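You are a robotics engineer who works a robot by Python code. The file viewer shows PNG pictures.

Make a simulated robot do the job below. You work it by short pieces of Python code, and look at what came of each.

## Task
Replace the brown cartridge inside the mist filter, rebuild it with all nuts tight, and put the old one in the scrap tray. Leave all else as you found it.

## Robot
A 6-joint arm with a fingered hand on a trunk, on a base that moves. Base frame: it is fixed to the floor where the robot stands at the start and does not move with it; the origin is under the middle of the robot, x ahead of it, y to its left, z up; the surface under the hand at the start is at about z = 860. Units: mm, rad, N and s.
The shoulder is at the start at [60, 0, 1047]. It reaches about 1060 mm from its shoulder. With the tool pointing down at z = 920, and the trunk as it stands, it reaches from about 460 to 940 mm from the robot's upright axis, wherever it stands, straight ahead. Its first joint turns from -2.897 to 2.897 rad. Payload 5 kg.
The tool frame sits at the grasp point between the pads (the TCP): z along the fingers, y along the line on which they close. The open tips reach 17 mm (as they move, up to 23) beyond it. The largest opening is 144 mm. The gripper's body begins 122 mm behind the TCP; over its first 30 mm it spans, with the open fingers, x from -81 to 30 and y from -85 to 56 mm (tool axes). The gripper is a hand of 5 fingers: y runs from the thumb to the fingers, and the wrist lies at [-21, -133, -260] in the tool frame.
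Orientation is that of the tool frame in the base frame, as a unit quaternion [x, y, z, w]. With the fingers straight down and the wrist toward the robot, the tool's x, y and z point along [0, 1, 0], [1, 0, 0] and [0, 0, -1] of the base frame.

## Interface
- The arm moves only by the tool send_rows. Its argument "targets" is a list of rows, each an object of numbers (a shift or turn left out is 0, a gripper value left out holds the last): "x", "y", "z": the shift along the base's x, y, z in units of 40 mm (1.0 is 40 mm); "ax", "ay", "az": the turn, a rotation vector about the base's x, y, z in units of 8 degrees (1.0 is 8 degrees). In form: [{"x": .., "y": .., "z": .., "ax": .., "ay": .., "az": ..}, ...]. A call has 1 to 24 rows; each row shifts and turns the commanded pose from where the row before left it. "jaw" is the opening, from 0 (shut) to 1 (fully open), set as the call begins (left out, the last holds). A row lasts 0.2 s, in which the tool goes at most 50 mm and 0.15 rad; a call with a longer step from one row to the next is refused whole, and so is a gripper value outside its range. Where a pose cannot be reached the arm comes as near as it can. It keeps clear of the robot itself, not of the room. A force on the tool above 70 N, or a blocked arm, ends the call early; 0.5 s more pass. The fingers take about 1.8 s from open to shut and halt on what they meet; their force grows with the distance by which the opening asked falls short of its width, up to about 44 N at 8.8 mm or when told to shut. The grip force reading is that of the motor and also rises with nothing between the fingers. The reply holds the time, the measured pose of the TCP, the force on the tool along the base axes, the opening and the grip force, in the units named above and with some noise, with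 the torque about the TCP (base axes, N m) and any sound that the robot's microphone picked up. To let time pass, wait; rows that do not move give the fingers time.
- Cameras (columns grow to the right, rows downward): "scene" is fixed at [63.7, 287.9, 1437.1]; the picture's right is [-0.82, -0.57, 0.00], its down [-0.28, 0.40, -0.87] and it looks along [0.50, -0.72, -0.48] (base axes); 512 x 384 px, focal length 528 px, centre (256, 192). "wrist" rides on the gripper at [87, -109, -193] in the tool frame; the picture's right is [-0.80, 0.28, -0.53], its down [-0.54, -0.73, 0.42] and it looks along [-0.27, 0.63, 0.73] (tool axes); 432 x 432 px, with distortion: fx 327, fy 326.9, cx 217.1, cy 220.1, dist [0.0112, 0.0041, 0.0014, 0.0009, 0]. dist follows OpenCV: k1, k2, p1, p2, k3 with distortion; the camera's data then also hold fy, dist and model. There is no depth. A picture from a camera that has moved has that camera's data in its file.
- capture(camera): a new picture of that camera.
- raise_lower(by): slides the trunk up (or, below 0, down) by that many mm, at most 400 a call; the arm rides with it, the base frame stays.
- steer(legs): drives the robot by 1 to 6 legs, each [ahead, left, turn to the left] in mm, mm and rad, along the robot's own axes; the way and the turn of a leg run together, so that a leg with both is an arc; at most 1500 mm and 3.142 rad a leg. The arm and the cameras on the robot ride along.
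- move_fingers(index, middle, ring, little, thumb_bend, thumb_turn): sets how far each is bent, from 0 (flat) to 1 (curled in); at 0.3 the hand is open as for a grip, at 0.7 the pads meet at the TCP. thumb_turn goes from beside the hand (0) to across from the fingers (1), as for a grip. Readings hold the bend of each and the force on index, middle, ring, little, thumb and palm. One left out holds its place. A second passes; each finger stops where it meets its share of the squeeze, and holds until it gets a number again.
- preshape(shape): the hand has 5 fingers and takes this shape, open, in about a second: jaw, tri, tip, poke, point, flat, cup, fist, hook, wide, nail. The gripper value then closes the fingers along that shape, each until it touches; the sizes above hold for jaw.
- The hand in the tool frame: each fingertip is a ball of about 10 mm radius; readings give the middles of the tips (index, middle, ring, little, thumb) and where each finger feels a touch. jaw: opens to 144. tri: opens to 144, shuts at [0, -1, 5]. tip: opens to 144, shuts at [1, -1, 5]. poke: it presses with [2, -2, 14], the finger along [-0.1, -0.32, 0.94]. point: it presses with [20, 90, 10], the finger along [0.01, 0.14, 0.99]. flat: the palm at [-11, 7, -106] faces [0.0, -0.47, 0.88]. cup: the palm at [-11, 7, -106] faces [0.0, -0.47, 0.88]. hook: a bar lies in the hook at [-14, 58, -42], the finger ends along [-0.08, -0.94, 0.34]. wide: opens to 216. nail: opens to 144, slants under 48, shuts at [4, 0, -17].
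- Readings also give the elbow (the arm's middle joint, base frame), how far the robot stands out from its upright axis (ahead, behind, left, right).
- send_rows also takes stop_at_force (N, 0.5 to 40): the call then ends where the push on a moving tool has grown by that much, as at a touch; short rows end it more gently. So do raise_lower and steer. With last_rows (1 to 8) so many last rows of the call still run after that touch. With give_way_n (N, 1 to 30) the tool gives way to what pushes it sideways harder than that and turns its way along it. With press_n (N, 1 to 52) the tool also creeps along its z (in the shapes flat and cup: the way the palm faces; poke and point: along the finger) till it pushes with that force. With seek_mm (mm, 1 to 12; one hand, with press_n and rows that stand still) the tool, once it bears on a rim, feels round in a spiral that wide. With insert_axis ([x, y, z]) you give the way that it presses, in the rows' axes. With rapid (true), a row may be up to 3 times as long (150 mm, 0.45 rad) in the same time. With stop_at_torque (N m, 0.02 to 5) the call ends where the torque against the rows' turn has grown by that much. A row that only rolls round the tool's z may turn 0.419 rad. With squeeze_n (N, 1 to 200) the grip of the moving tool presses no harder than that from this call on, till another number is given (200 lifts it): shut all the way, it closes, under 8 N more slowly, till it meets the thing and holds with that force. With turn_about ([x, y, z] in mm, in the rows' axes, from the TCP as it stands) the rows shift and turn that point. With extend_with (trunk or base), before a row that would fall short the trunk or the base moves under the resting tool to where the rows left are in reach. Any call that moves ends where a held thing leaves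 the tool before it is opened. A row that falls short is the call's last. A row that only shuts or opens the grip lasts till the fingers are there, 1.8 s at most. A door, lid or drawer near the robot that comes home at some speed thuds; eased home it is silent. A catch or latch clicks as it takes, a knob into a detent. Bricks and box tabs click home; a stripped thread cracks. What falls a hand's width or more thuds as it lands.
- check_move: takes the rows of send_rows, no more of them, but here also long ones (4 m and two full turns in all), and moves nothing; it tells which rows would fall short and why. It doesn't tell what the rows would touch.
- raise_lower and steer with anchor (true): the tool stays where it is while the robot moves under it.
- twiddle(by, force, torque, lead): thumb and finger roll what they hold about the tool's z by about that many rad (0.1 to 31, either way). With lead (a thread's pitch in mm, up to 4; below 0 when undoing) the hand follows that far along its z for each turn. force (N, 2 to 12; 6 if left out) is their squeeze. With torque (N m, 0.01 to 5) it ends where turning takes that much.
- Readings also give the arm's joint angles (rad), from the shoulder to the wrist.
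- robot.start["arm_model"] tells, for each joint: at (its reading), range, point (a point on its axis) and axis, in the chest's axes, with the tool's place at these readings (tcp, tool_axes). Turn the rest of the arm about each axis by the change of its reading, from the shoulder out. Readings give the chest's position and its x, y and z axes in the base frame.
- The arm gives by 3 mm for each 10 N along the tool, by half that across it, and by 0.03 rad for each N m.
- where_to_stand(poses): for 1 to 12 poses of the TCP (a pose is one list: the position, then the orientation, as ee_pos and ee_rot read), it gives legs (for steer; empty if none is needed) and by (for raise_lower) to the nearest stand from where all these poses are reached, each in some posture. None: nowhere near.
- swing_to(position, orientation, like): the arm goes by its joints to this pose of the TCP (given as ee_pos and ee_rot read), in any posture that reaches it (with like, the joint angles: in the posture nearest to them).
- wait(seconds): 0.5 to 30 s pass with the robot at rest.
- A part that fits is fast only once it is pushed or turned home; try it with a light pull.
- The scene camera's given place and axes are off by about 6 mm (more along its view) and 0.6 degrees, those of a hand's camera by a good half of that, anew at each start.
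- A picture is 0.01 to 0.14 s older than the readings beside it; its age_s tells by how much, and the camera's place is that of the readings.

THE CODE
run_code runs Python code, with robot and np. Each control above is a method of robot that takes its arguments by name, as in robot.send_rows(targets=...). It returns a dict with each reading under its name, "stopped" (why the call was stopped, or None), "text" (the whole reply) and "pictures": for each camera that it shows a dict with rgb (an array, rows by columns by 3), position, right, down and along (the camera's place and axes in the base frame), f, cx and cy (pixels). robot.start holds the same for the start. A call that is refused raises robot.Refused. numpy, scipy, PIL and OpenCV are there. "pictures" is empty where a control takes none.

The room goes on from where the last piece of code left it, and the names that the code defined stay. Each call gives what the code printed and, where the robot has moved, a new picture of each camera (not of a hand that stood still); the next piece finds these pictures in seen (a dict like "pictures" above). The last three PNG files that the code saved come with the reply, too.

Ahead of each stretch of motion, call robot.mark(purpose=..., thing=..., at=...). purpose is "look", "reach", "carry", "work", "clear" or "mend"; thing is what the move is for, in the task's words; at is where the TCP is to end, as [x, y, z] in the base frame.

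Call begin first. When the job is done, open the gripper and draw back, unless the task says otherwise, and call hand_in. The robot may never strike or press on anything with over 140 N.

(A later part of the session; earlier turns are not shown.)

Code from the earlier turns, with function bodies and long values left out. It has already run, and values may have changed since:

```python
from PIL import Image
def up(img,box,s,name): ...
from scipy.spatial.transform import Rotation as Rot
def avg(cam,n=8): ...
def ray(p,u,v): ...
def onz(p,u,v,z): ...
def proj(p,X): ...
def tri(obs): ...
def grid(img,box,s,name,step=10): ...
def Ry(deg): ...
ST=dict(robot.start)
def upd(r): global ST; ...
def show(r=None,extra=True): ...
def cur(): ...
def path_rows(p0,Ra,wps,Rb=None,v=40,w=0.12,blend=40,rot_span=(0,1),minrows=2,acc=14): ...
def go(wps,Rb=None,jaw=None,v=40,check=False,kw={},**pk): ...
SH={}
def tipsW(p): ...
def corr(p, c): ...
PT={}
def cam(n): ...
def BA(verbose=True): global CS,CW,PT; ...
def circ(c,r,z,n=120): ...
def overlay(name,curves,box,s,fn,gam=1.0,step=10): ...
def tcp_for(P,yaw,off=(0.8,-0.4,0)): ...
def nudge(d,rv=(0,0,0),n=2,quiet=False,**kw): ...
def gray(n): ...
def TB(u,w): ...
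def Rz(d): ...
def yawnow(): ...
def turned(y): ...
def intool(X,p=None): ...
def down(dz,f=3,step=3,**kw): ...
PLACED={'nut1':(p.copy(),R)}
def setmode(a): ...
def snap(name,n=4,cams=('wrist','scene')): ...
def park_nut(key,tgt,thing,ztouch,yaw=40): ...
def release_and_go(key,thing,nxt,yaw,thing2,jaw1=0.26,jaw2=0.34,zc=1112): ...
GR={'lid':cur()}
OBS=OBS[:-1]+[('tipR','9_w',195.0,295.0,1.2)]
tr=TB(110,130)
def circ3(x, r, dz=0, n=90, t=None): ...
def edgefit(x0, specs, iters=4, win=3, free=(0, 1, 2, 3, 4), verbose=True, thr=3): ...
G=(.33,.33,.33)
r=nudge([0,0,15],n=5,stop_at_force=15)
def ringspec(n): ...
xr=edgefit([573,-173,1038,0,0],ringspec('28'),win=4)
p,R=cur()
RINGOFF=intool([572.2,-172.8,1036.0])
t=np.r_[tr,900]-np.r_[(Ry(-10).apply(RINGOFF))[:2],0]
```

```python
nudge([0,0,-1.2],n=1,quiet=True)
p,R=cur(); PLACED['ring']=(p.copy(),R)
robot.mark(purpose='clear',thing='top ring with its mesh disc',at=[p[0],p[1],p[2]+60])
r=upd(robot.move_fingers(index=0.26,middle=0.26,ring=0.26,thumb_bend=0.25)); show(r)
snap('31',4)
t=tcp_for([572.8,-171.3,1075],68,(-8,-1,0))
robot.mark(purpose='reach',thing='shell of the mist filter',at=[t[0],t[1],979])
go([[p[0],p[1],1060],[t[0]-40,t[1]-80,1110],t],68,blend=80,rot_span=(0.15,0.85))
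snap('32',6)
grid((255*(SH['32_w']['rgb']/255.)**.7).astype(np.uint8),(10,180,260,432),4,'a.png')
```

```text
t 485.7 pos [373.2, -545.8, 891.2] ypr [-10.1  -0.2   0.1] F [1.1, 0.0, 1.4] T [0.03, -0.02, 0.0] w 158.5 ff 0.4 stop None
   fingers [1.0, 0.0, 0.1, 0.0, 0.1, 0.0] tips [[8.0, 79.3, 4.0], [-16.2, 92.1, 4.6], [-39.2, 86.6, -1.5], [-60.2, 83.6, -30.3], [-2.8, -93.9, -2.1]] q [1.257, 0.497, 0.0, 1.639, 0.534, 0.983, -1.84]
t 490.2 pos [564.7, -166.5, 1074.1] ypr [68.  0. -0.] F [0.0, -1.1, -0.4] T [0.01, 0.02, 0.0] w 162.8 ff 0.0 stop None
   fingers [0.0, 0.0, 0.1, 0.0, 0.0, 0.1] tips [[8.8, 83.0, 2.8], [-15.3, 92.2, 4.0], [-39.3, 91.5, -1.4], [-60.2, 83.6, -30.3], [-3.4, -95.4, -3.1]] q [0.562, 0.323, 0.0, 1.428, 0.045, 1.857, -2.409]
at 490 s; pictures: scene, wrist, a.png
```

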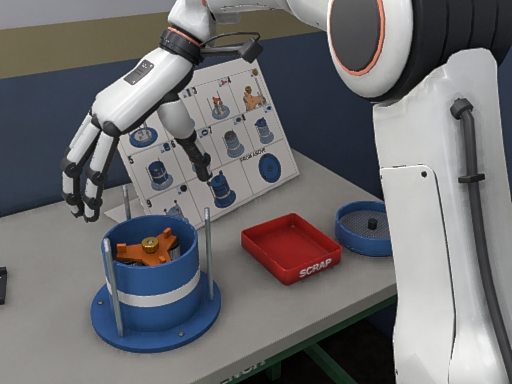

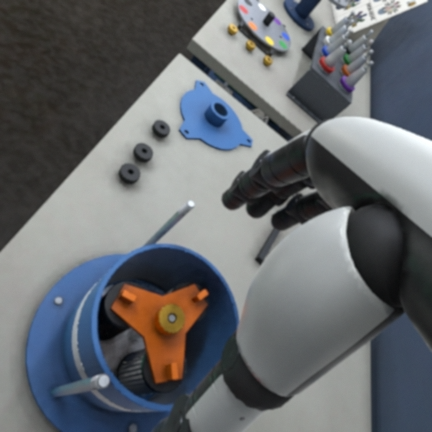

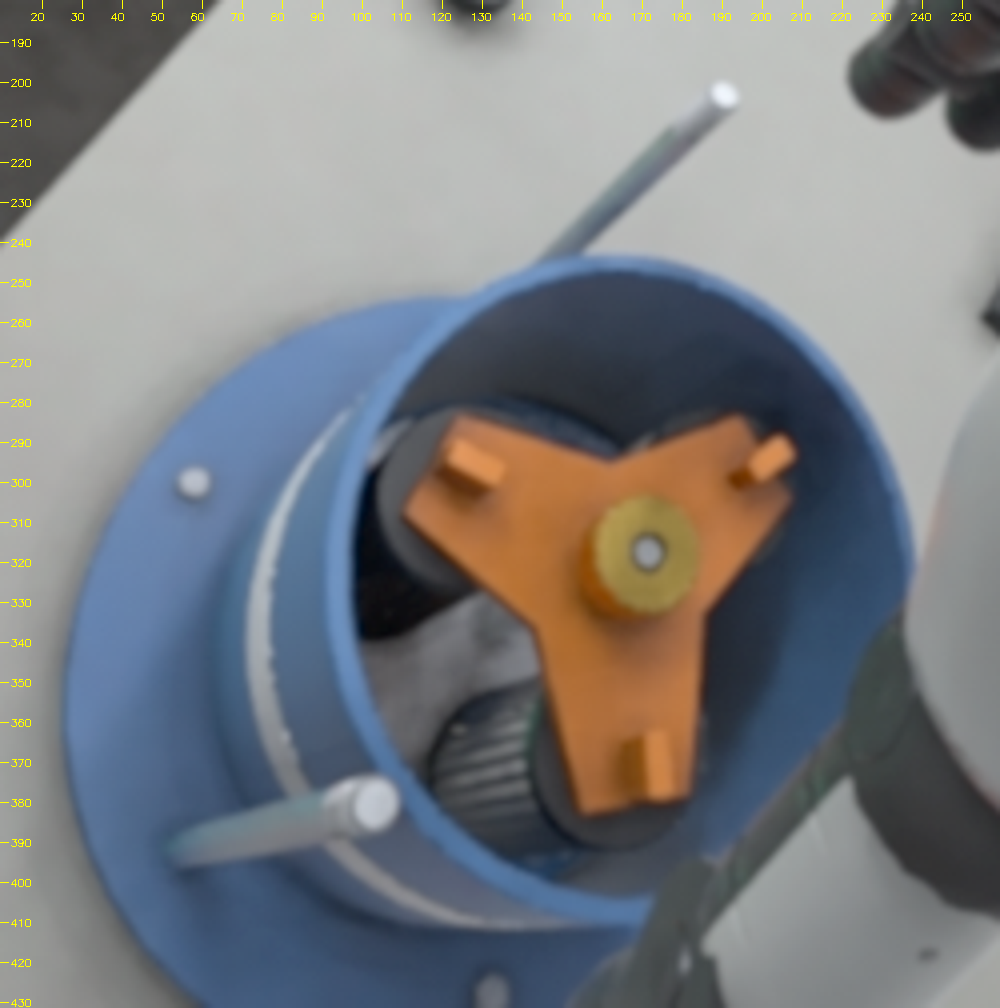

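```python
xs=edgefit([573,-171,990,0,0],[('32_s',71.5,0,(-110,60),1,G),('32_s',71.5,0,(110,220),-1,G),('32_w',67.5,0,(0,360),1,G),('32_w',71.5,0,(0,80),1,G)],win=3,free=(0,1,2))
xs2=edgefit([573,-171,990,0,0],[('32_s',71.5,0,(-110,60),1,G),('32_s',71.5,0,(110,220),-1,G),('32_w',67.5,0,(20,270),1,G),('32_w',71.5,0,(0,80),1,G)],win=3)
overlay('32_w',[circ3(xs,71.5),circ3(xs,67.5)],(60,220,260,432),4,'a.png',gam=.7)
r=upd(robot.move_fingers(index=0.215,ring=0.25)); show(r)
```

```text
fit [573.7, -172.1, 989.0, 0.0, 0.0] n [42, 27, 69, 16] med 0.31
fit [573.7, -172.2, 988.9, 0.1, -0.4] n [42, 27, 58, 18] med 0.2
t 491.1 pos [564.7, -166.8, 1074.0] ypr [68.  -0.1 -0. ] F [0.3, 0.4, 0.1] T [0.01, 0.03, 0.0] w 180.5 ff 0.1 stop None
   fingers [0.1, 0.0, 0.0, 0.0, 0.0, 0.0] tips [[9.7, 99.9, -4.4], [-15.3, 92.2, 4.0], [-40.7, 93.7, -2.5], [-60.2, 83.6, -30.3], [-3.4, -95.4, -3.1]] q [0.564, 0.321, 0.0, 1.429, 0.047, 1.855, -2.41]
at 491 s; pictures: scene, wrist, a.png
```

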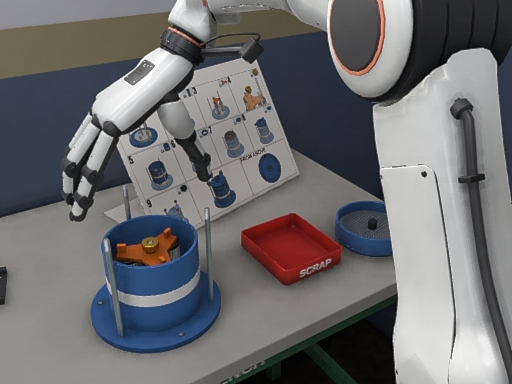

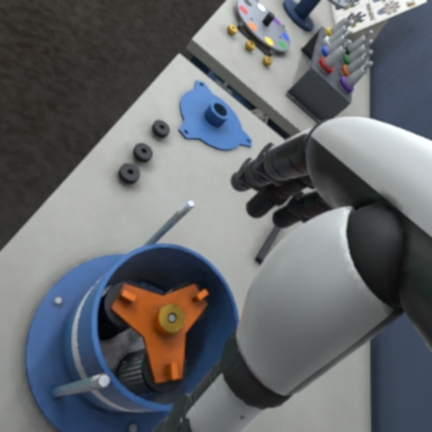

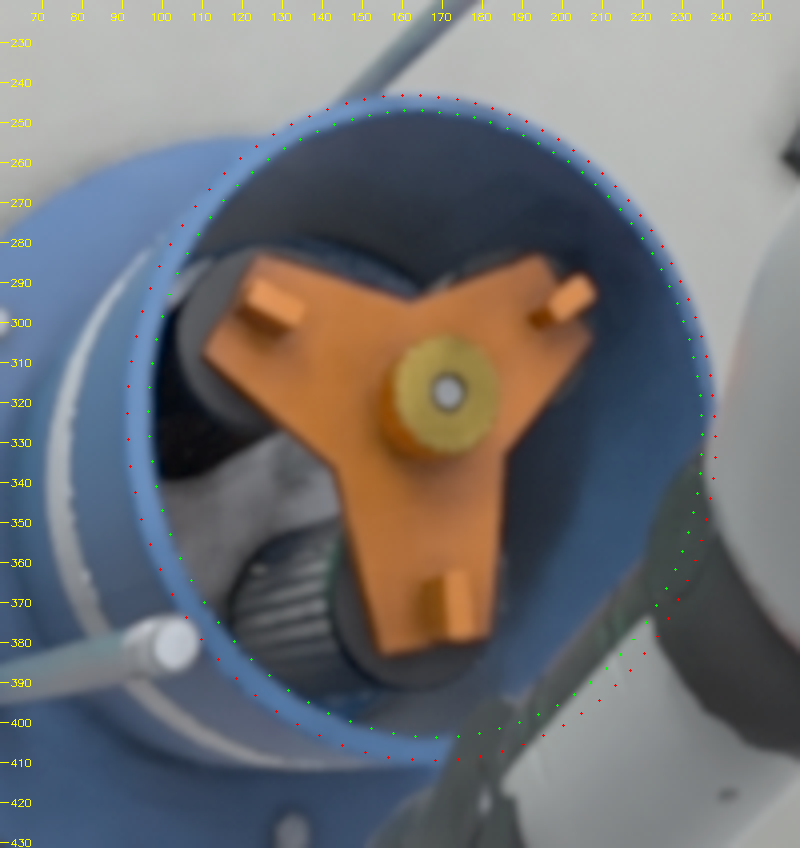

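```python
t=tcp_for([573.5,-171.8,978],68,(-7,-2,0))
go([[t[0],t[1],1050],t],68,v=22,kw=dict(squeeze_n=26,stop_at_force=8))
if not ST['stopped']:
    r=upd(robot.move_fingers(index=0.43,middle=0.43,ring=0.45,thumb_bend=0.5)); print(r['text'])
snap('33',4)
up(SH['33_s']['rgb'],(60,160,240,310),6,'a.png')
```

```text
t 495.4 pos [568.8, -167.1, 978.2] ypr [67.9  0.  -0. ] F [0.2, -0.7, 0.0] T [-0.01, 0.01, -0.01] w 180.1 ff 0.1 stop None
   fingers [0.1, 0.0, 0.0, 0.0, 0.0, 0.0] tips [[9.7, 99.9, -4.4], [-15.3, 92.2, 4.0], [-40.7, 93.7, -2.5], [-60.2, 83.6, -30.3], [-3.4, -95.4, -3.1]] q [0.559, 0.382, 0.0, 1.581, 0.168, 1.625, -2.433]
clock: 496.6
ee_pos: [567.7, -167.4, 980.0]
ee_rot: [0.19, 0.982, -0.001, 0.001]
wrist_force: [0.9, -2.0, 0.5]
mean force: [0.52, -0.48, 0.2]
torque: [-0.15, 0.1, 0.08]
width: 147.4
finger_force: 22.0
shape: fingers
bend: [0.32, 0.33, 0.38, 0.27, 0.36, 0.96]
finger forces: [1.5, 10.5, 9.4, 0.1, 22.6, 0.0]
fingertips: [[9.2, 80.1, 5.3], [-17.5, 76.1, 6.9], [-40.8, 69.0, 2.4], [-60.2, 83.6, -30.3], [4.4, -82.1, 1.8]]
touch: [[10.0, 68.2, -10.1], [-16.3, 68.4, 7.1], [-37.3, 62.3, 1.5], -, [3.5, -73.0, -10.4]]
joint angles: [0.559, 0.382, 0.0, 1.578, 0.161, 1.628, -2.435]
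elbow: [204.1, -90.4, 1361.1]
trunk travel left (down, up): [-456.0, 134.0]
robot x, y, heading: [-2.3, -0.9, 0.001]
stands out: [668.0, 319.0, 319.0, 365.0]
chest position: [1.2, -0.4, 1046.2]
chest axes: [[1.0, 0.0, -0.001], [0.0, 1.0, 0.0004], [0.001, -0.0004, 1.0]]
at 497 s; pictures: scene, wrist, a.png
```

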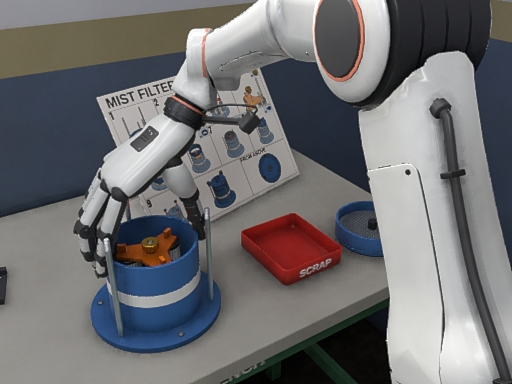

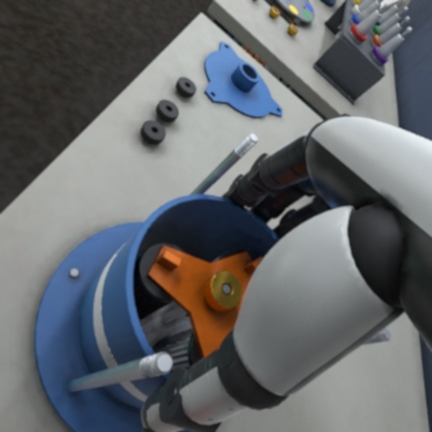

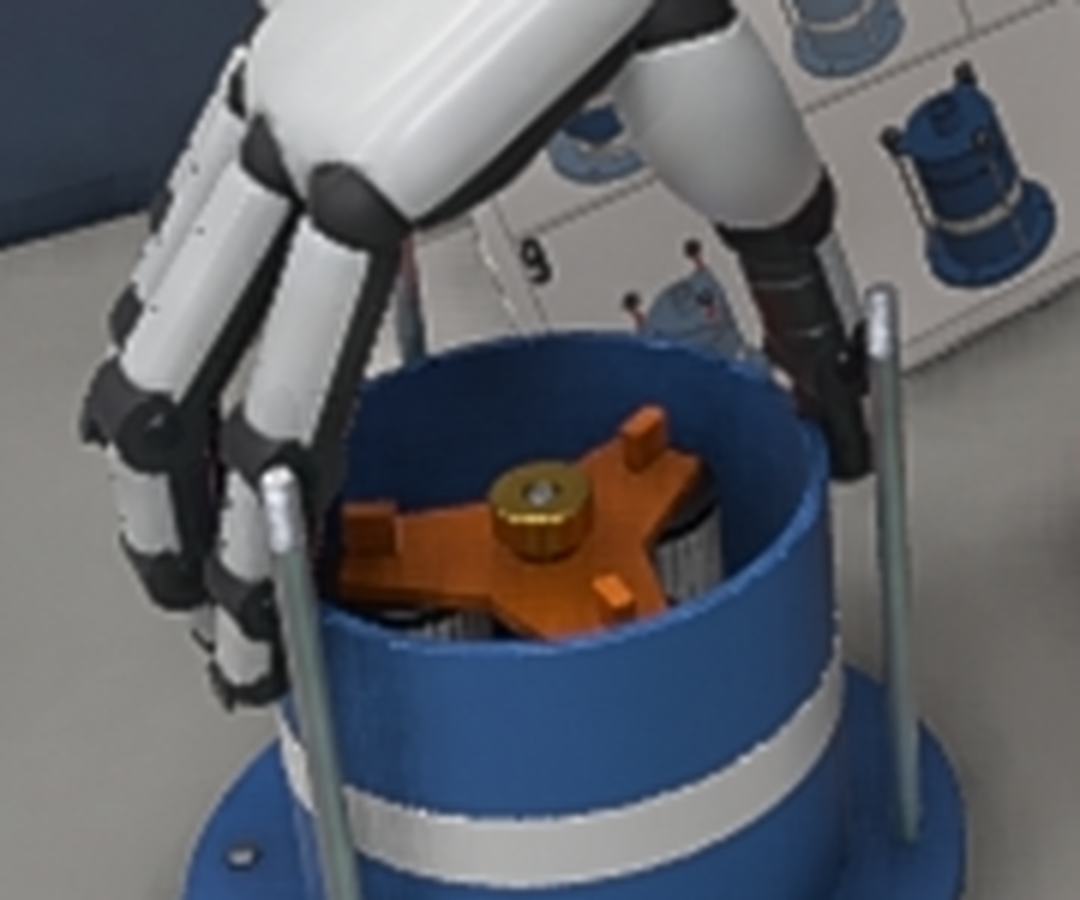

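```python
r=upd(robot.move_fingers(index=0.45)); show(r); print(r['touch'])
GR['shell']=cur(); snap('34',4)
ts=TB(800,205)
robot.mark(purpose='carry',thing='shell of the mist filter',at=[ts[0],ts[1],970])
r=nudge([0,0,20],n=6,stop_at_force=18); print(r['touch'])
snap('35',4)
def shellspec(n): return [(n+'_s',71.5,0,(-110,20),1,G),(n+'_s',71.5,0,(110,220),-1,G),(n+'_w',67.5,0,(80,220),1,G)]
xs=edgefit([573,-172,1005,0,0],shellspec('35'),win=4)
overlay('35_s',[circ3(xs,71.5),circ3(xs,67.3),circ3(xs,71.5,-120)],(80,180,230,360),6,'a.png',gam=.7)
```

```text
t 497.5 pos [567.5, -167.3, 980.3] ypr [68.   0.  -0.2] F [1.0, -3.0, 2.2] T [-0.12, 0.1, 0.06] w 146.3 ff 27.0 stop None
   fingers [5.7, 9.9, 9.9, 0.0, 27.5, 0.0] tips [[9.2, 78.3, 4.6], [-17.7, 76.8, 6.9], [-40.8, 69.0, 2.4], [-60.2, 83.6, -30.3], [4.4, -82.1, 1.8]] q [0.559, 0.38, 0.0, 1.578, 0.161, 1.628, -2.431]
[[8.8, 68.8, -10.0], [-15.9, 69.1, 6.8], [-37.1, 63.0, 1.8], None, [2.9, -72.0, -9.8]]
t 499.2 pos [567.8, -166.2, 999.1] ypr [68.   0.3  0.1] F [0.3, 0.8, -6.4] T [0.02, 0.01, -0.01] w 146.2 ff 25.7 stop None
   fingers [6.0, 10.5, 9.9, 0.0, 26.2, 0.1] tips [[9.2, 78.3, 4.6], [-17.7, 76.8, 6.9], [-40.8, 69.0, 2.4], [-60.2, 83.6, -30.3], [4.4, -82.1, 1.8]] q [0.559, 0.368, 0.0, 1.55, 0.136, 1.677, -2.424]
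[[10.0, 69.4, -10.0], [-16.4, 69.1, 7.2], [-37.1, 63.3, 2.0], None, [3.8, -71.5, -9.0]]
fit [572.3, -168.8, 1008.0, -0.1, -1.0] n [28, 28, 32] med 0.26
at 499 s; pictures: scene, wrist, a.png
```

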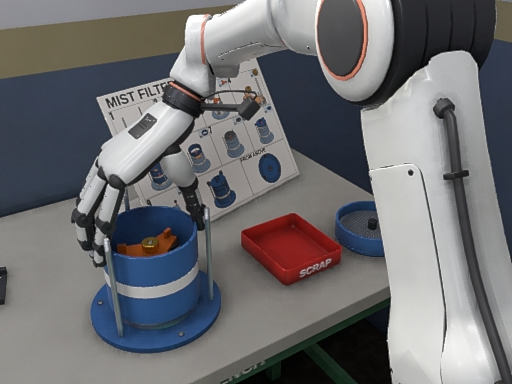

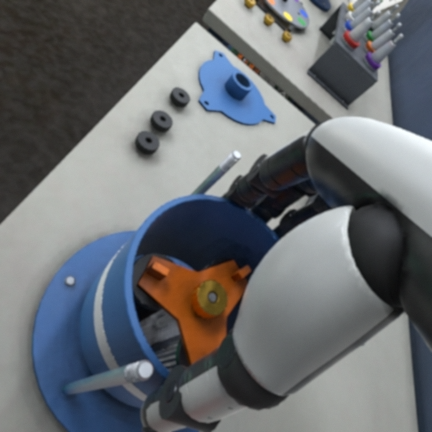

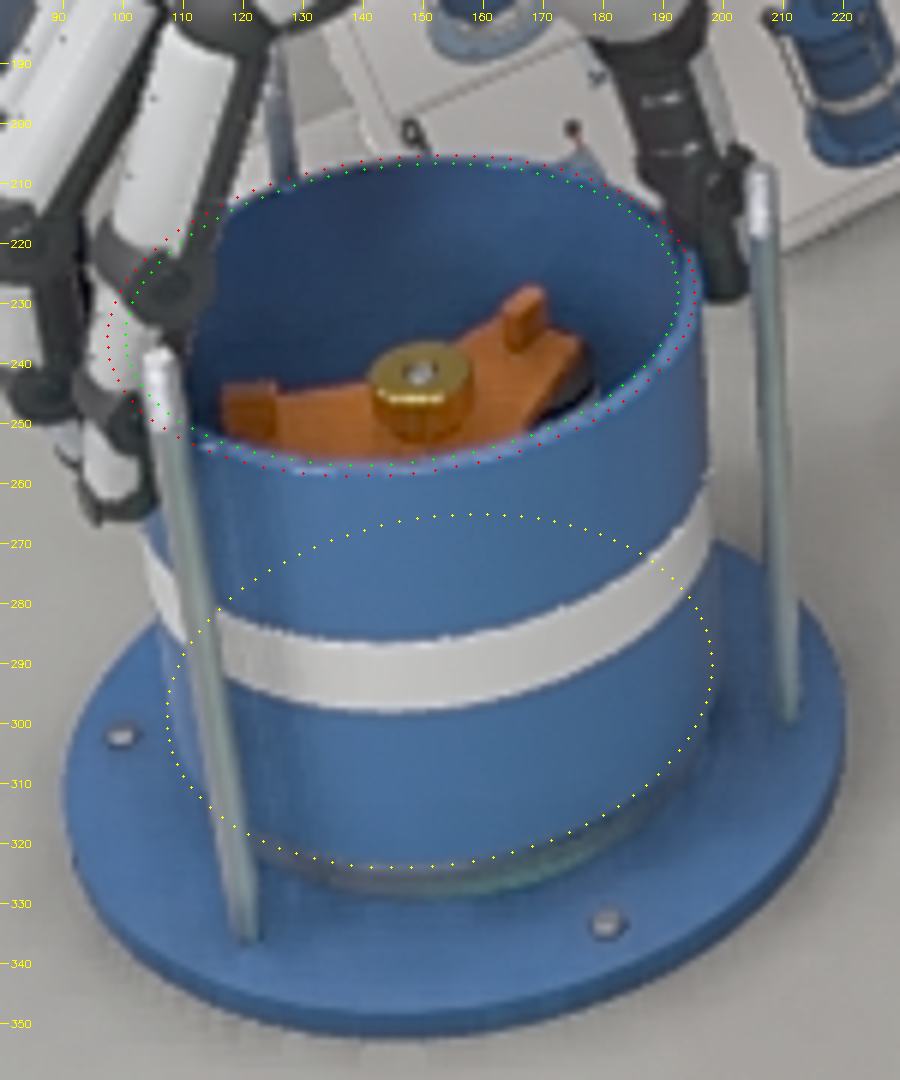

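```python
p,R=cur(); SHOFF=intool([572.3,-168.8,1008.0]); print(SHOFF)
go([[p[0]+0.8,p[1]-2.5,p[2]+12],[p[0]+0.8,p[1]-2.5,1180]],None,v=14,kw=dict(stop_at_force=9))
snap('36',8)
grid((255*(SH['36_s']['rgb']/255.)**.7).astype(np.uint8),(85,200,230,355),7,'a.png')
```

```text
[-5.1 -0.7 -8.9]
t 507.0 pos [569.6, -170.8, 1178.8] ypr [68.   0.2  0. ] F [-0.3, 0.0, -6.4] T [0.03, 0.03, 0.01] w 146.2 ff 25.9 stop None
   fingers [6.0, 10.4, 10.0, 0.0, 26.1, 0.0] tips [[9.8, 79.7, 4.8], [-17.7, 76.8, 6.9], [-40.8, 69.0, 2.4], [-60.2, 83.6, -30.3], [4.5, -82.2, 3.4]] q [0.562, 0.358, 0.0, 1.124, -0.12, 2.182, -2.424]
at 507 s; pictures: scene, wrist, a.png
```

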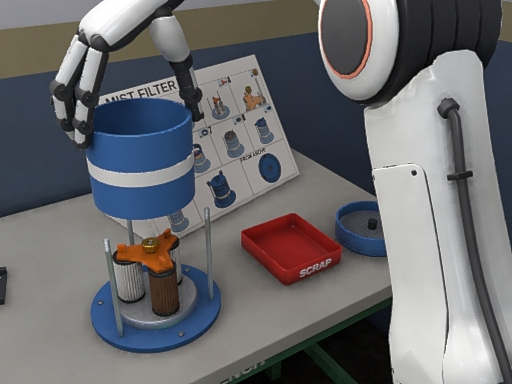

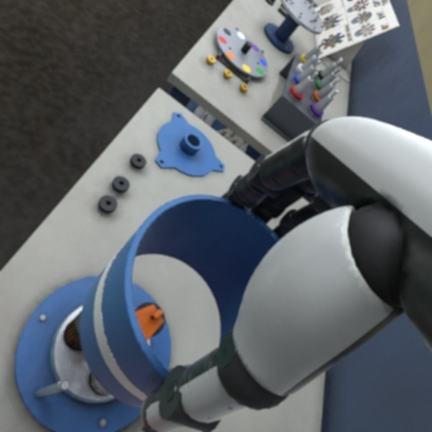

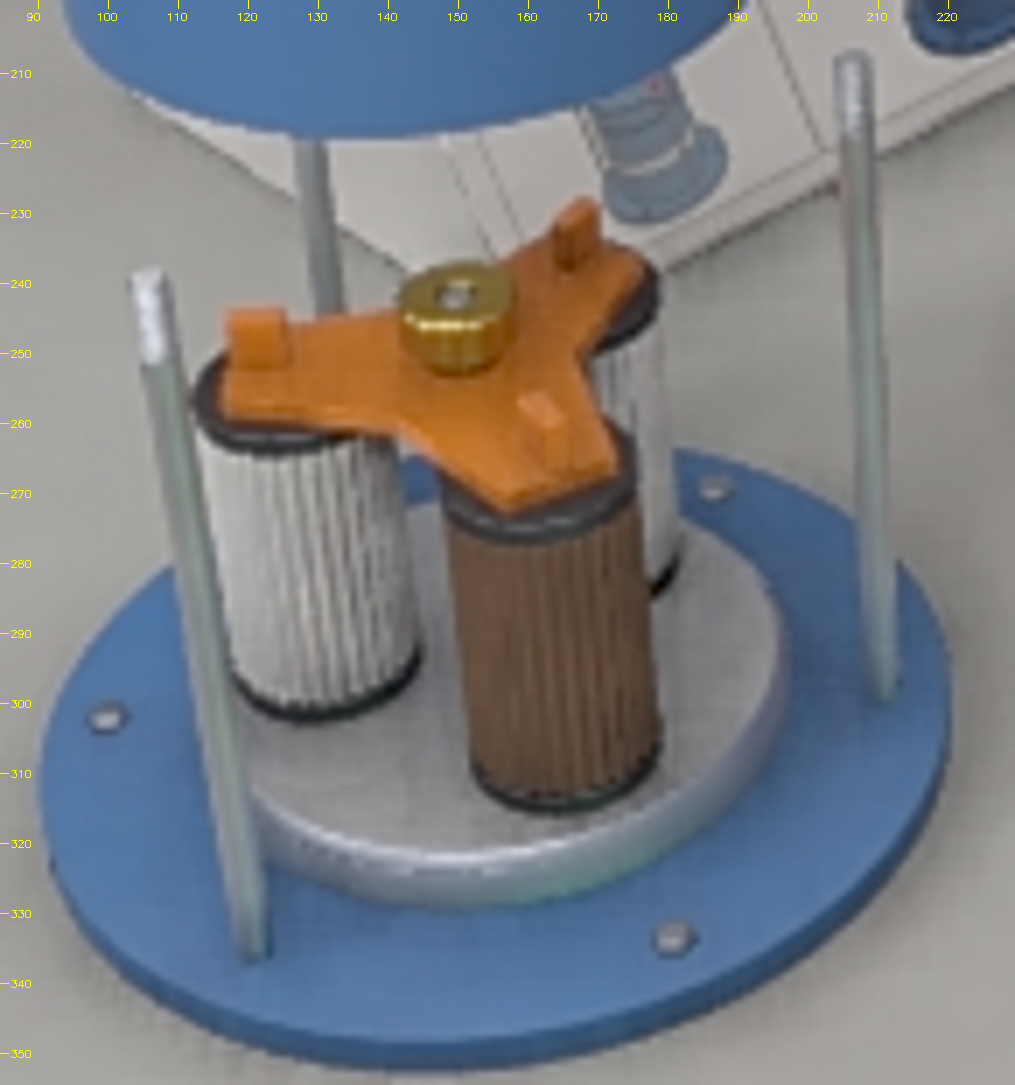

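```python
p,R=cur()
t=np.r_[ts,985]-np.r_[(Ry(60).apply(SHOFF))[:2],0]
go([[t[0],t[1],1180],t],turned(60),v=32,blend=60,rot_span=(0.1,0.7),acc=9)
if not ST['stopped']: down(22,5,2.5)
snap('37',6)
```

```text
t 511.0 pos [696.5, 60.3, 984.5] ypr [60.2  0.2 -0.2] F [0.9, 0.3, -6.5] T [0.01, 0.04, -0.02] w 146.1 ff 25.8 stop None
   fingers [5.9, 10.3, 10.0, 0.0, 25.6, 0.0] tips [[9.8, 79.7, 4.8], [-17.7, 76.8, 6.9], [-40.8, 69.0, 2.4], [-60.2, 83.6, -30.3], [4.5, -82.2, 3.4]] q [0.11, 0.456, 0.0, 1.456, 0.339, 1.241, -1.799]
t 513.2 pos [696.5, 62.5, 970.9] ypr [60.2  0.3 -0.2] F [-0.4, 0.5, -4.1] T [0.08, 0.05, 0.01] w 146.1 ff 26.0 stop stopped in row 8: the force on the tool changed by as much as was asked; the commanded pose now lies on the row's line, as far along as the tool got
   fingers [6.1, 10.4, 10.0, 0.0, 25.6, 0.0] tips [[9.8, 79.7, 4.8], [-17.7, 76.8, 6.9], [-40.8, 69.0, 2.4], [-60.2, 83.6, -30.3], [4.5, -82.2, 3.4]] q [0.108, 0.468, 0.0, 1.473, 0.358, 1.215, -1.808]
at 513 s; pictures: scene, wrist
```

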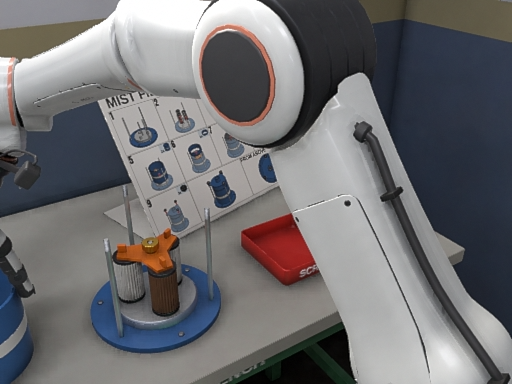

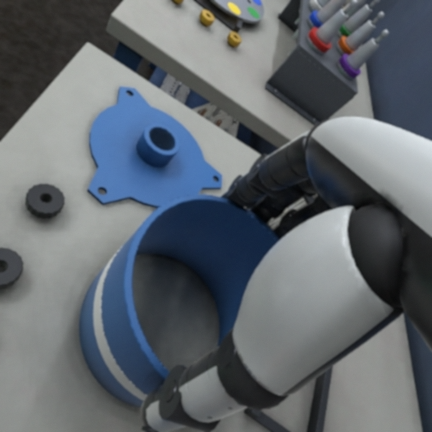

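```python
OBS+=[('brass','30_s',149.6,241.6),('brass','32_w',171.3,317.2),('brass','33_w',227.2,289.0,1.5),('tipF','32_w',190.3,202.8),('tipF','21_w',165.6,212.2),('tipR','32_w',103.2,380.2),('tipR','21_w',82.9,388.6),('tipR','36_s',206.2,207.6),
('bolt','32_w',57.8,299.7),('bolt','21_w',43.8,308.2)]
OBS=[o for o in OBS if not(o[0]=='brass' and o[1]=='33_w')]
BA()
ims=[]
for n in ('4','11','9','14'):
    q=SH[n+'_w']; Rt=Rot.from_quat(q['ee_rot'])
    cv=[q['ee_pos']+Rt.apply(circ([0,0],85,z)) for z in (-57,)]+[[q['ee_pos']+Rt.apply([0,0,-57])]]
    u=proj(cam(n+'_s'),q['ee_pos'])[0].astype(int)
    overlay(n+'_s',cv,(max(0,u[0]-80),u[1]-100,max(0,u[0]-80)+160,u[1]+25),4,'t.png',gam=.6); ims.append(np.array(Image.open('t.png')))
Image.fromarray(np.vstack([np.hstack(ims[:2]),np.hstack(ims[2:])])).save('a.png')
grid((255*(SH['33_w']['rgb']/255.)**.7).astype(np.uint8),(120,230,270,370),6,'b.png')
```

```text
CS [0.06, -0.75, 1.46, 0.27, 0.4, -0.11] CW [-1.19, 1.93, 1.84, -0.22, 0.05, -0.08] rms 0.49 max 1.9
bolt [ 490.2 -137.6  871.9] [0.7 0.5 1.3]
brass [ 572.6 -171.7  985.7] [1.  0.8 1.3]
nutB [ 653.4 -204.2 1048.9] [1.3 0.8 1.4]
nutF [ 560.6  -84.1 1048.4] [1.  0.6 1.3]
nutR [ 502.7 -224.8 1049.2] [0.9 0.7 1.1]
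rodF [562.2 -85.3 869.1] [1.  0.7 1.6]
rodR [ 503.8 -226.3  869.6] [1.2 0.9 1.8]
spig [ 572.6 -171.5 1058. ] [1.  0.6 1.2]
tipF [ 560.9  -84.8 1043.6] [0.6 0.5 0.9]
tipR [ 503.2 -225.7 1043.2] [0.6 0.5 1.1]
at 513 s; pictures: t.png, a.png, b.png
```

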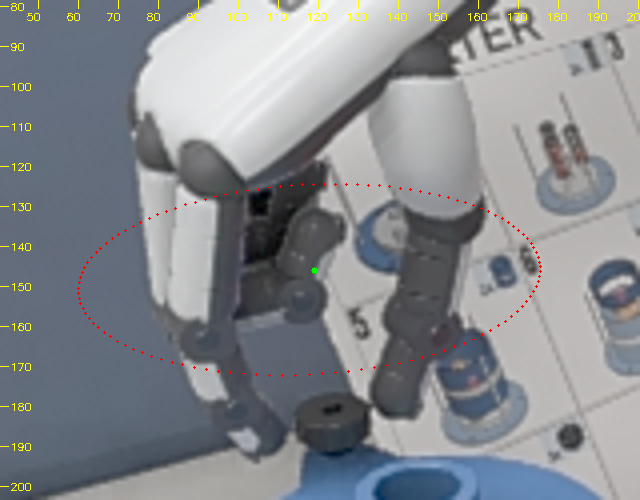

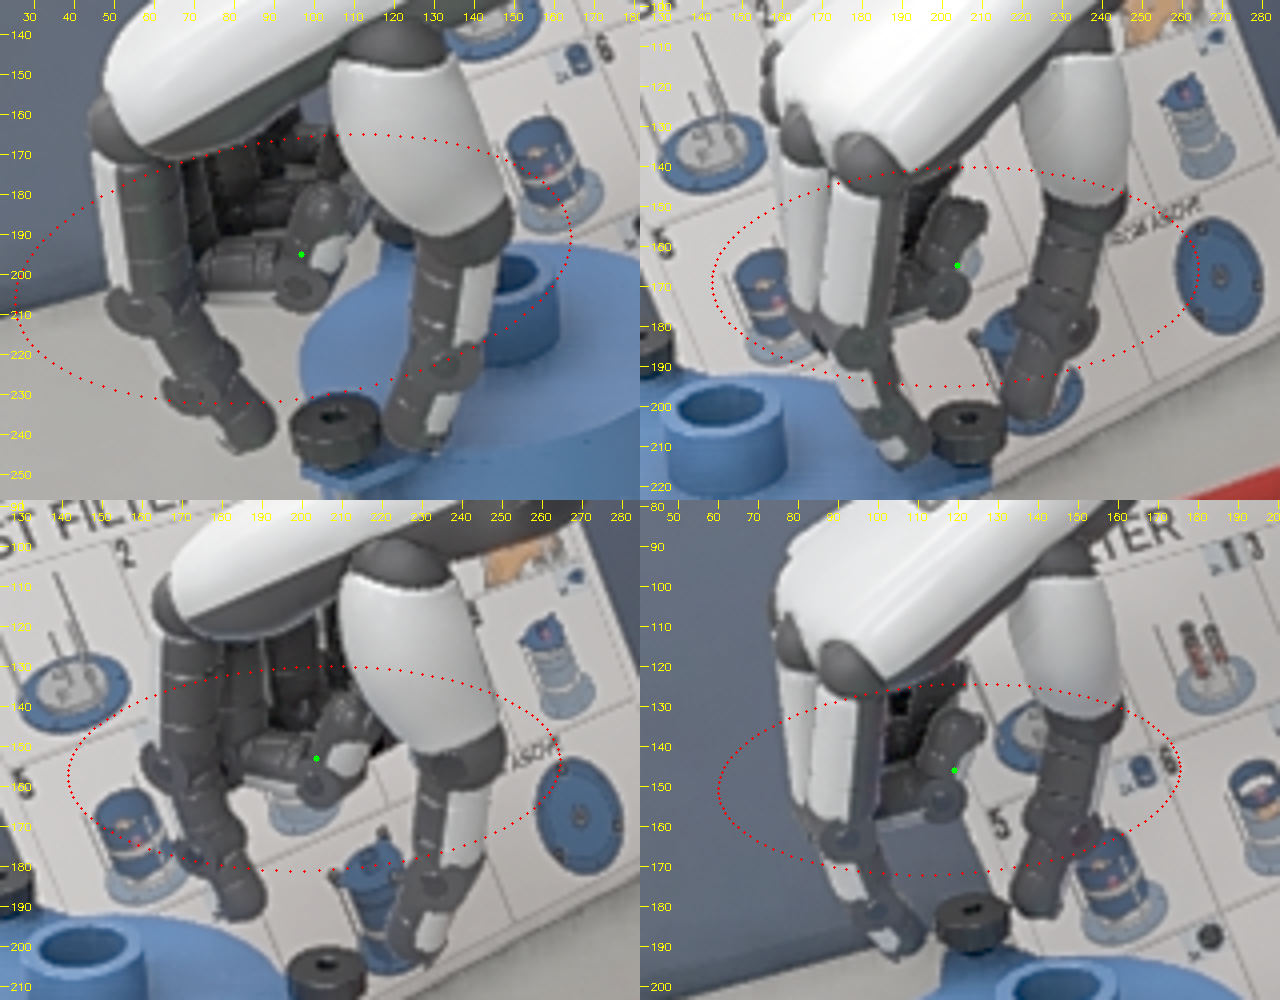

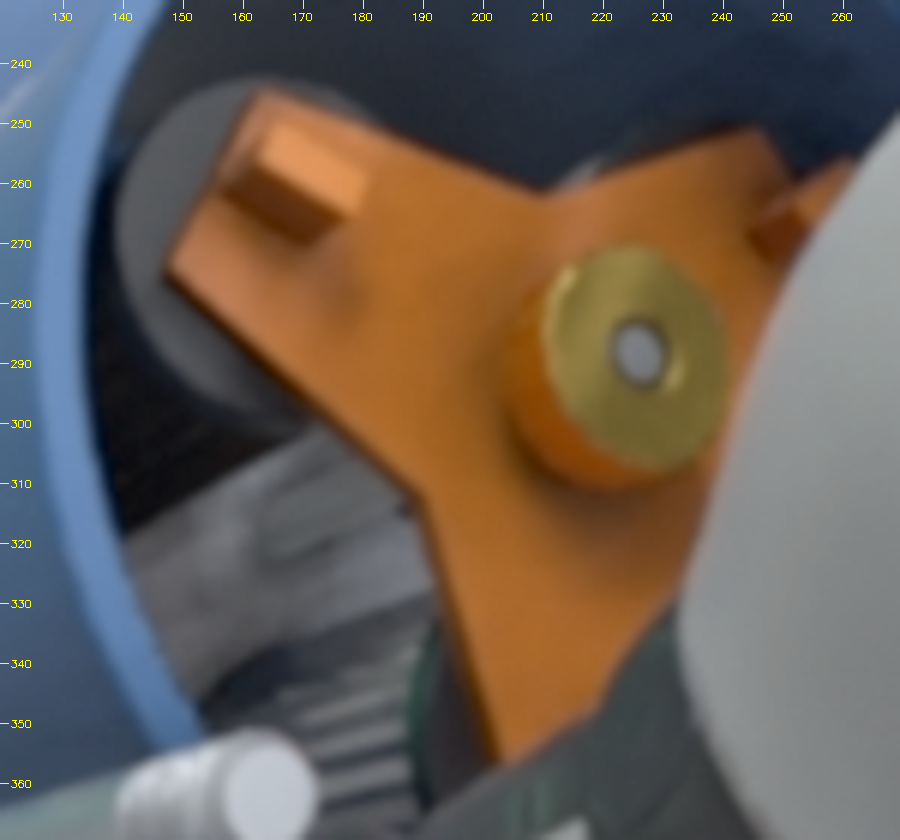

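```python
C=np.array([572.7,-171.7])
def pol(X): d=X[:2]-C; return np.array([np.hypot(*d),np.degrees(np.arctan2(d[1],d[0])),X[2]])
for nm,a,b in [('N1',(157.3,270.3),(124.2,282.6)),('N2',(172.5,265.8),(110.8,307.6)),('inNL',(141.3,258.8),(162,294.6)),('inNR',(167.2,250),(143.5,335.5)),('L1',(116,256.5),(194.5,283)),('R1',(176.3,236),(155.5,382.5)),
  ('tabN',(161.5,258),(127.5,295)),('tabL',(121,244.3),(202,293.5)),('tabR',(167,229.8),(173.8,370))]:
    X,e=tri([(cam('36_s'),*a),(cam('32_w'),*b)]); print(nm,X,e,pol(X))
def pp(r,a,z=0): return np.array([C[0]+r*np.cos(np.radians(a)),C[1]+r*np.sin(np.radians(a)),z])
cb=pp(40,158)
cv=[circ(C,11.5,985.7,24),circ(C,11.5,976,24),circ(cb,20,963,36),circ(cb,20,883,36),circ(pp(40,38),20,963,36),circ(pp(40,38),20,883,36),circ(C,66,883),circ(C,66,870)]
overlay('36_s',cv,(100,220,210,340),9,'a.png',gam=.7)
overlay('32_w',cv[:6],(90,260,230,410),7,'b.png',gam=.5)
```

```text
N1 [ 530.3 -141.1  969.5] [1.0, 1.0] [ 52.3 144.1 969.5]
N2 [ 521.8 -164.2  966.8] [0.7, 0.7] [ 51.5 171.6 966.8]
inNL [ 568.7 -147.6  969.9] [0.6, 0.6] [ 24.4  99.3 969.9]
inNR [ 552.8 -186.5  969.9] [0.7, 0.7] [  24.8 -143.4  969.9]
L1 [ 605.1 -130.7  969.3] [0.7, 0.7] [ 52.2  51.7 969.3]
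R1 [ 567.2 -223.8  969.6] [0.2, 0.2] [ 52.4 -96.  969.6]
tabN [ 532.  -154.9  981.7] [0.5, 0.5] [ 44.  157.6 981.7]
tabL [ 606.8 -144.9  982.5] [0.3, 0.3] [ 43.4  38.1 982.5]
tabR [ 578.  -215.   982.1] [0.3, 0.3] [ 43.7 -83.  982.1]
at 513 s; pictures: a.png, b.png
```

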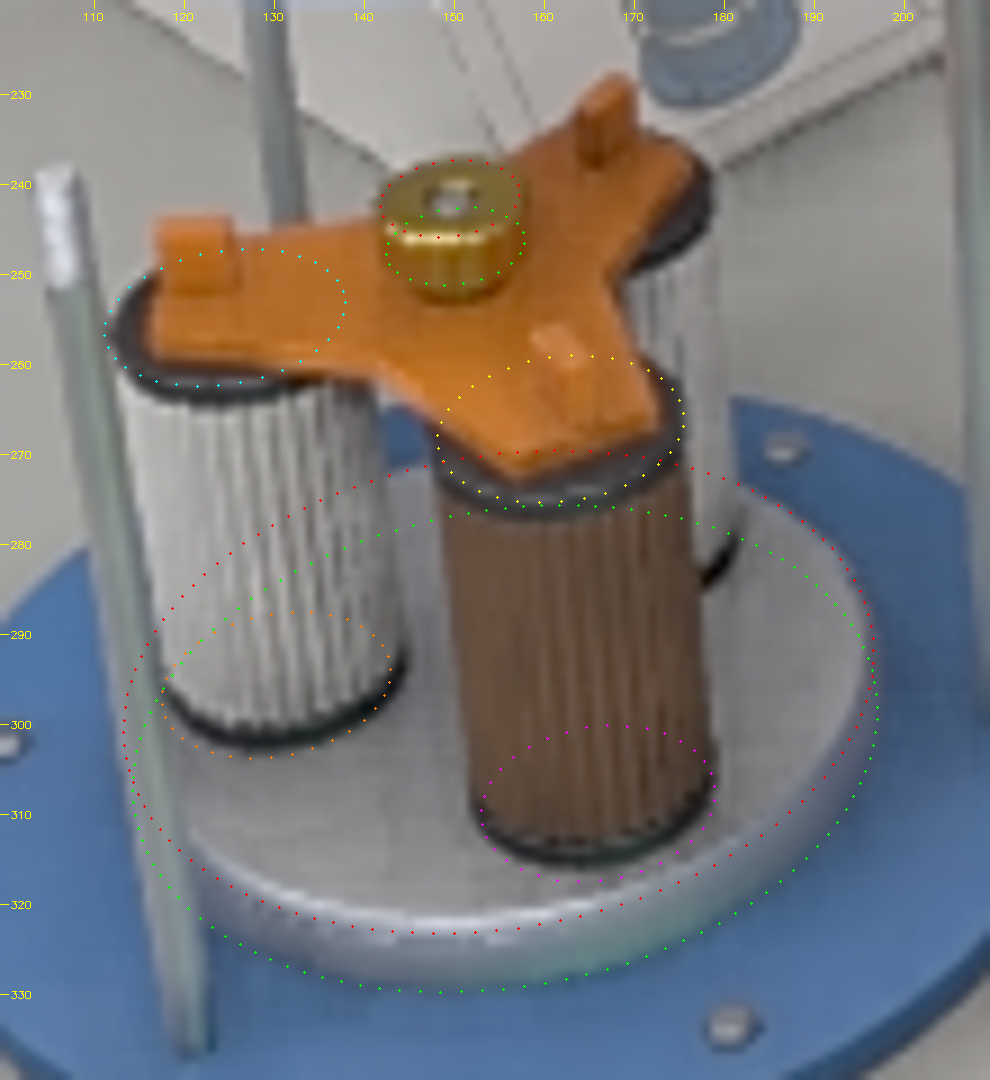

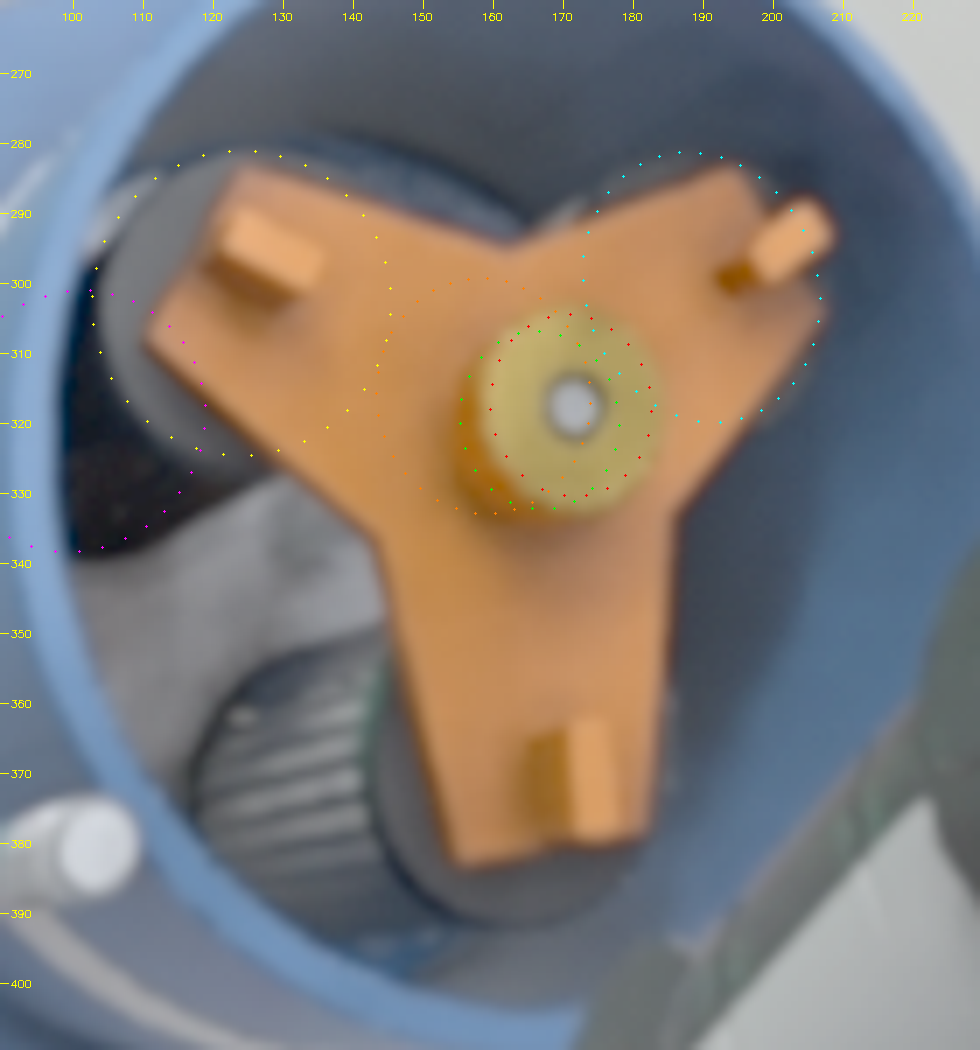

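```python
nudge([0,0,-1.6],n=1,quiet=True)
p,R=cur(); PLACED['shell']=(p.copy(),R)
robot.mark(purpose='clear',thing='shell of the mist filter',at=[p[0],p[1],p[2]+60])
r=upd(robot.move_fingers(index=0.21,middle=0.23,ring=0.24,thumb_bend=0.24)); show(r)
snap('38',4)
if max(r['finger forces'])<0.6:
    t=tcp_for([C[0],C[1],1085],8,(0.3,-0.5,0))
    robot.mark(purpose='reach',thing='brass nut of the mist filter',at=[t[0],t[1],988])
    go([[p[0],p[1],1105],t],8,blend=70,rot_span=(0.25,0.95))
    r=upd(robot.preshape(shape='tip')); show(r)
    snap('39',4)
```

```text
t 514.8 pos [697.4, 62.1, 969.8] ypr [60.2  0.1 -0.2] F [0.6, -0.3, 0.6] T [0.02, -0.02, 0.01] w 172.2 ff 0.0 stop None
   fingers [0.1, 0.1, 0.0, 0.0, 0.0, 0.0] tips [[10.9, 98.4, -3.3], [-16.1, 98.9, 2.5], [-40.2, 95.4, -2.6], [-59.7, 85.2, -29.4], [-2.2, -87.6, 1.4]] q [0.108, 0.468, 0.0, 1.478, 0.361, 1.208, -1.812]
t 518.0 pos [570.1, -173.1, 1084.3] ypr [ 7.9 -0.2  0. ] F [0.5, -0.1, -0.7] T [-0.01, -0.03, -0.02] w 175.3 ff 0.1 stop None
   fingers [0.0, 0.0, 0.1, 0.0, 0.1, 0.0] tips [[11.3, 100.8, -4.6], [-16.1, 100.6, 2.7], [-40.2, 95.4, -2.6], [-59.7, 85.2, -29.4], [-1.8, -88.6, 0.0]] q [0.511, -0.035, 0.0, 1.838, 0.236, 1.005, -1.155]
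t 518.9 pos [570.5, -173.6, 1086.2] ypr [ 7.6 -0.2 -0.1] F [0.4, 0.6, -0.1] T [-0.04, 0.01, 0.01] w 138.8 ff 0.2 stop None
   fingers [0.1, 0.0, 0.0, 0.0, 0.0, 0.0] tips [[0.5, 81.5, 4.0], [-13.3, -5.0, -64.9], [-35.8, -11.0, -73.3], [-52.0, -12.4, -82.6], [-0.8, -82.7, 2.5]] q [0.51, -0.035, 0.0, 1.836, 0.232, 1.004, -1.15]
at 519 s; pictures: scene, wrist
```

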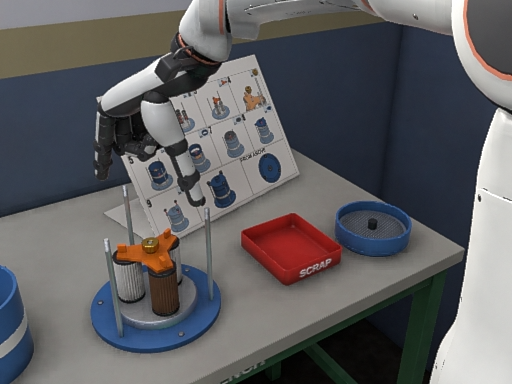

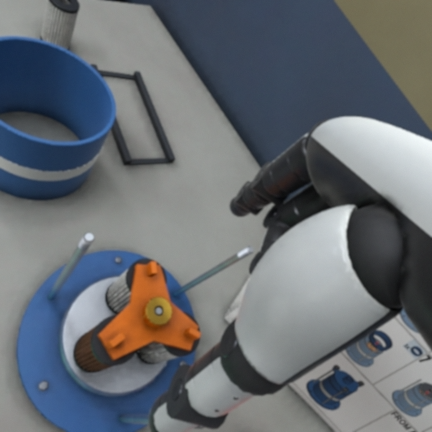

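```python
go(tcp_for([C[0],C[1],1010],8,(0.3,-0.5,0)),8,jaw=0.26,v=12,kw=dict(squeeze_n=12))
snap('40',4)
overlay('40_w',[circ(C,12.5,985.7,24),[PT['brass']],tipsW(SH['40_w'])[[0,4]]],(110,210,270,370),6,'a.png',gam=0.7)
up(SH['40_s']['rgb'],(70,130,250,300),6,'b.png')
grid((255*(SH['39_w']['rgb']/255.)**.7).astype(np.uint8),(30,220,260,432),5,'c.png')
```

```text
t 521.0 pos [575.0, -170.8, 1009.9] ypr [8.3 0.2 0.1] F [-0.2, 0.2, 1.0] T [0.0, 0.0, 0.0] w 38.7 ff 0.0 stop None
   fingers [0.0, 0.0, 0.1, 0.0, 0.0, 0.0] tips [[1.3, 24.7, 4.8], [-12.7, -5.4, -67.5], [-35.0, -9.7, -78.2], [-50.7, -11.7, -88.4], [0.1, -28.7, 4.1]] q [0.503, 0.028, 0.0, 1.957, 0.375, 0.827, -1.232]
at 521 s; pictures: scene, wrist, a.png, b.png, c.png
```

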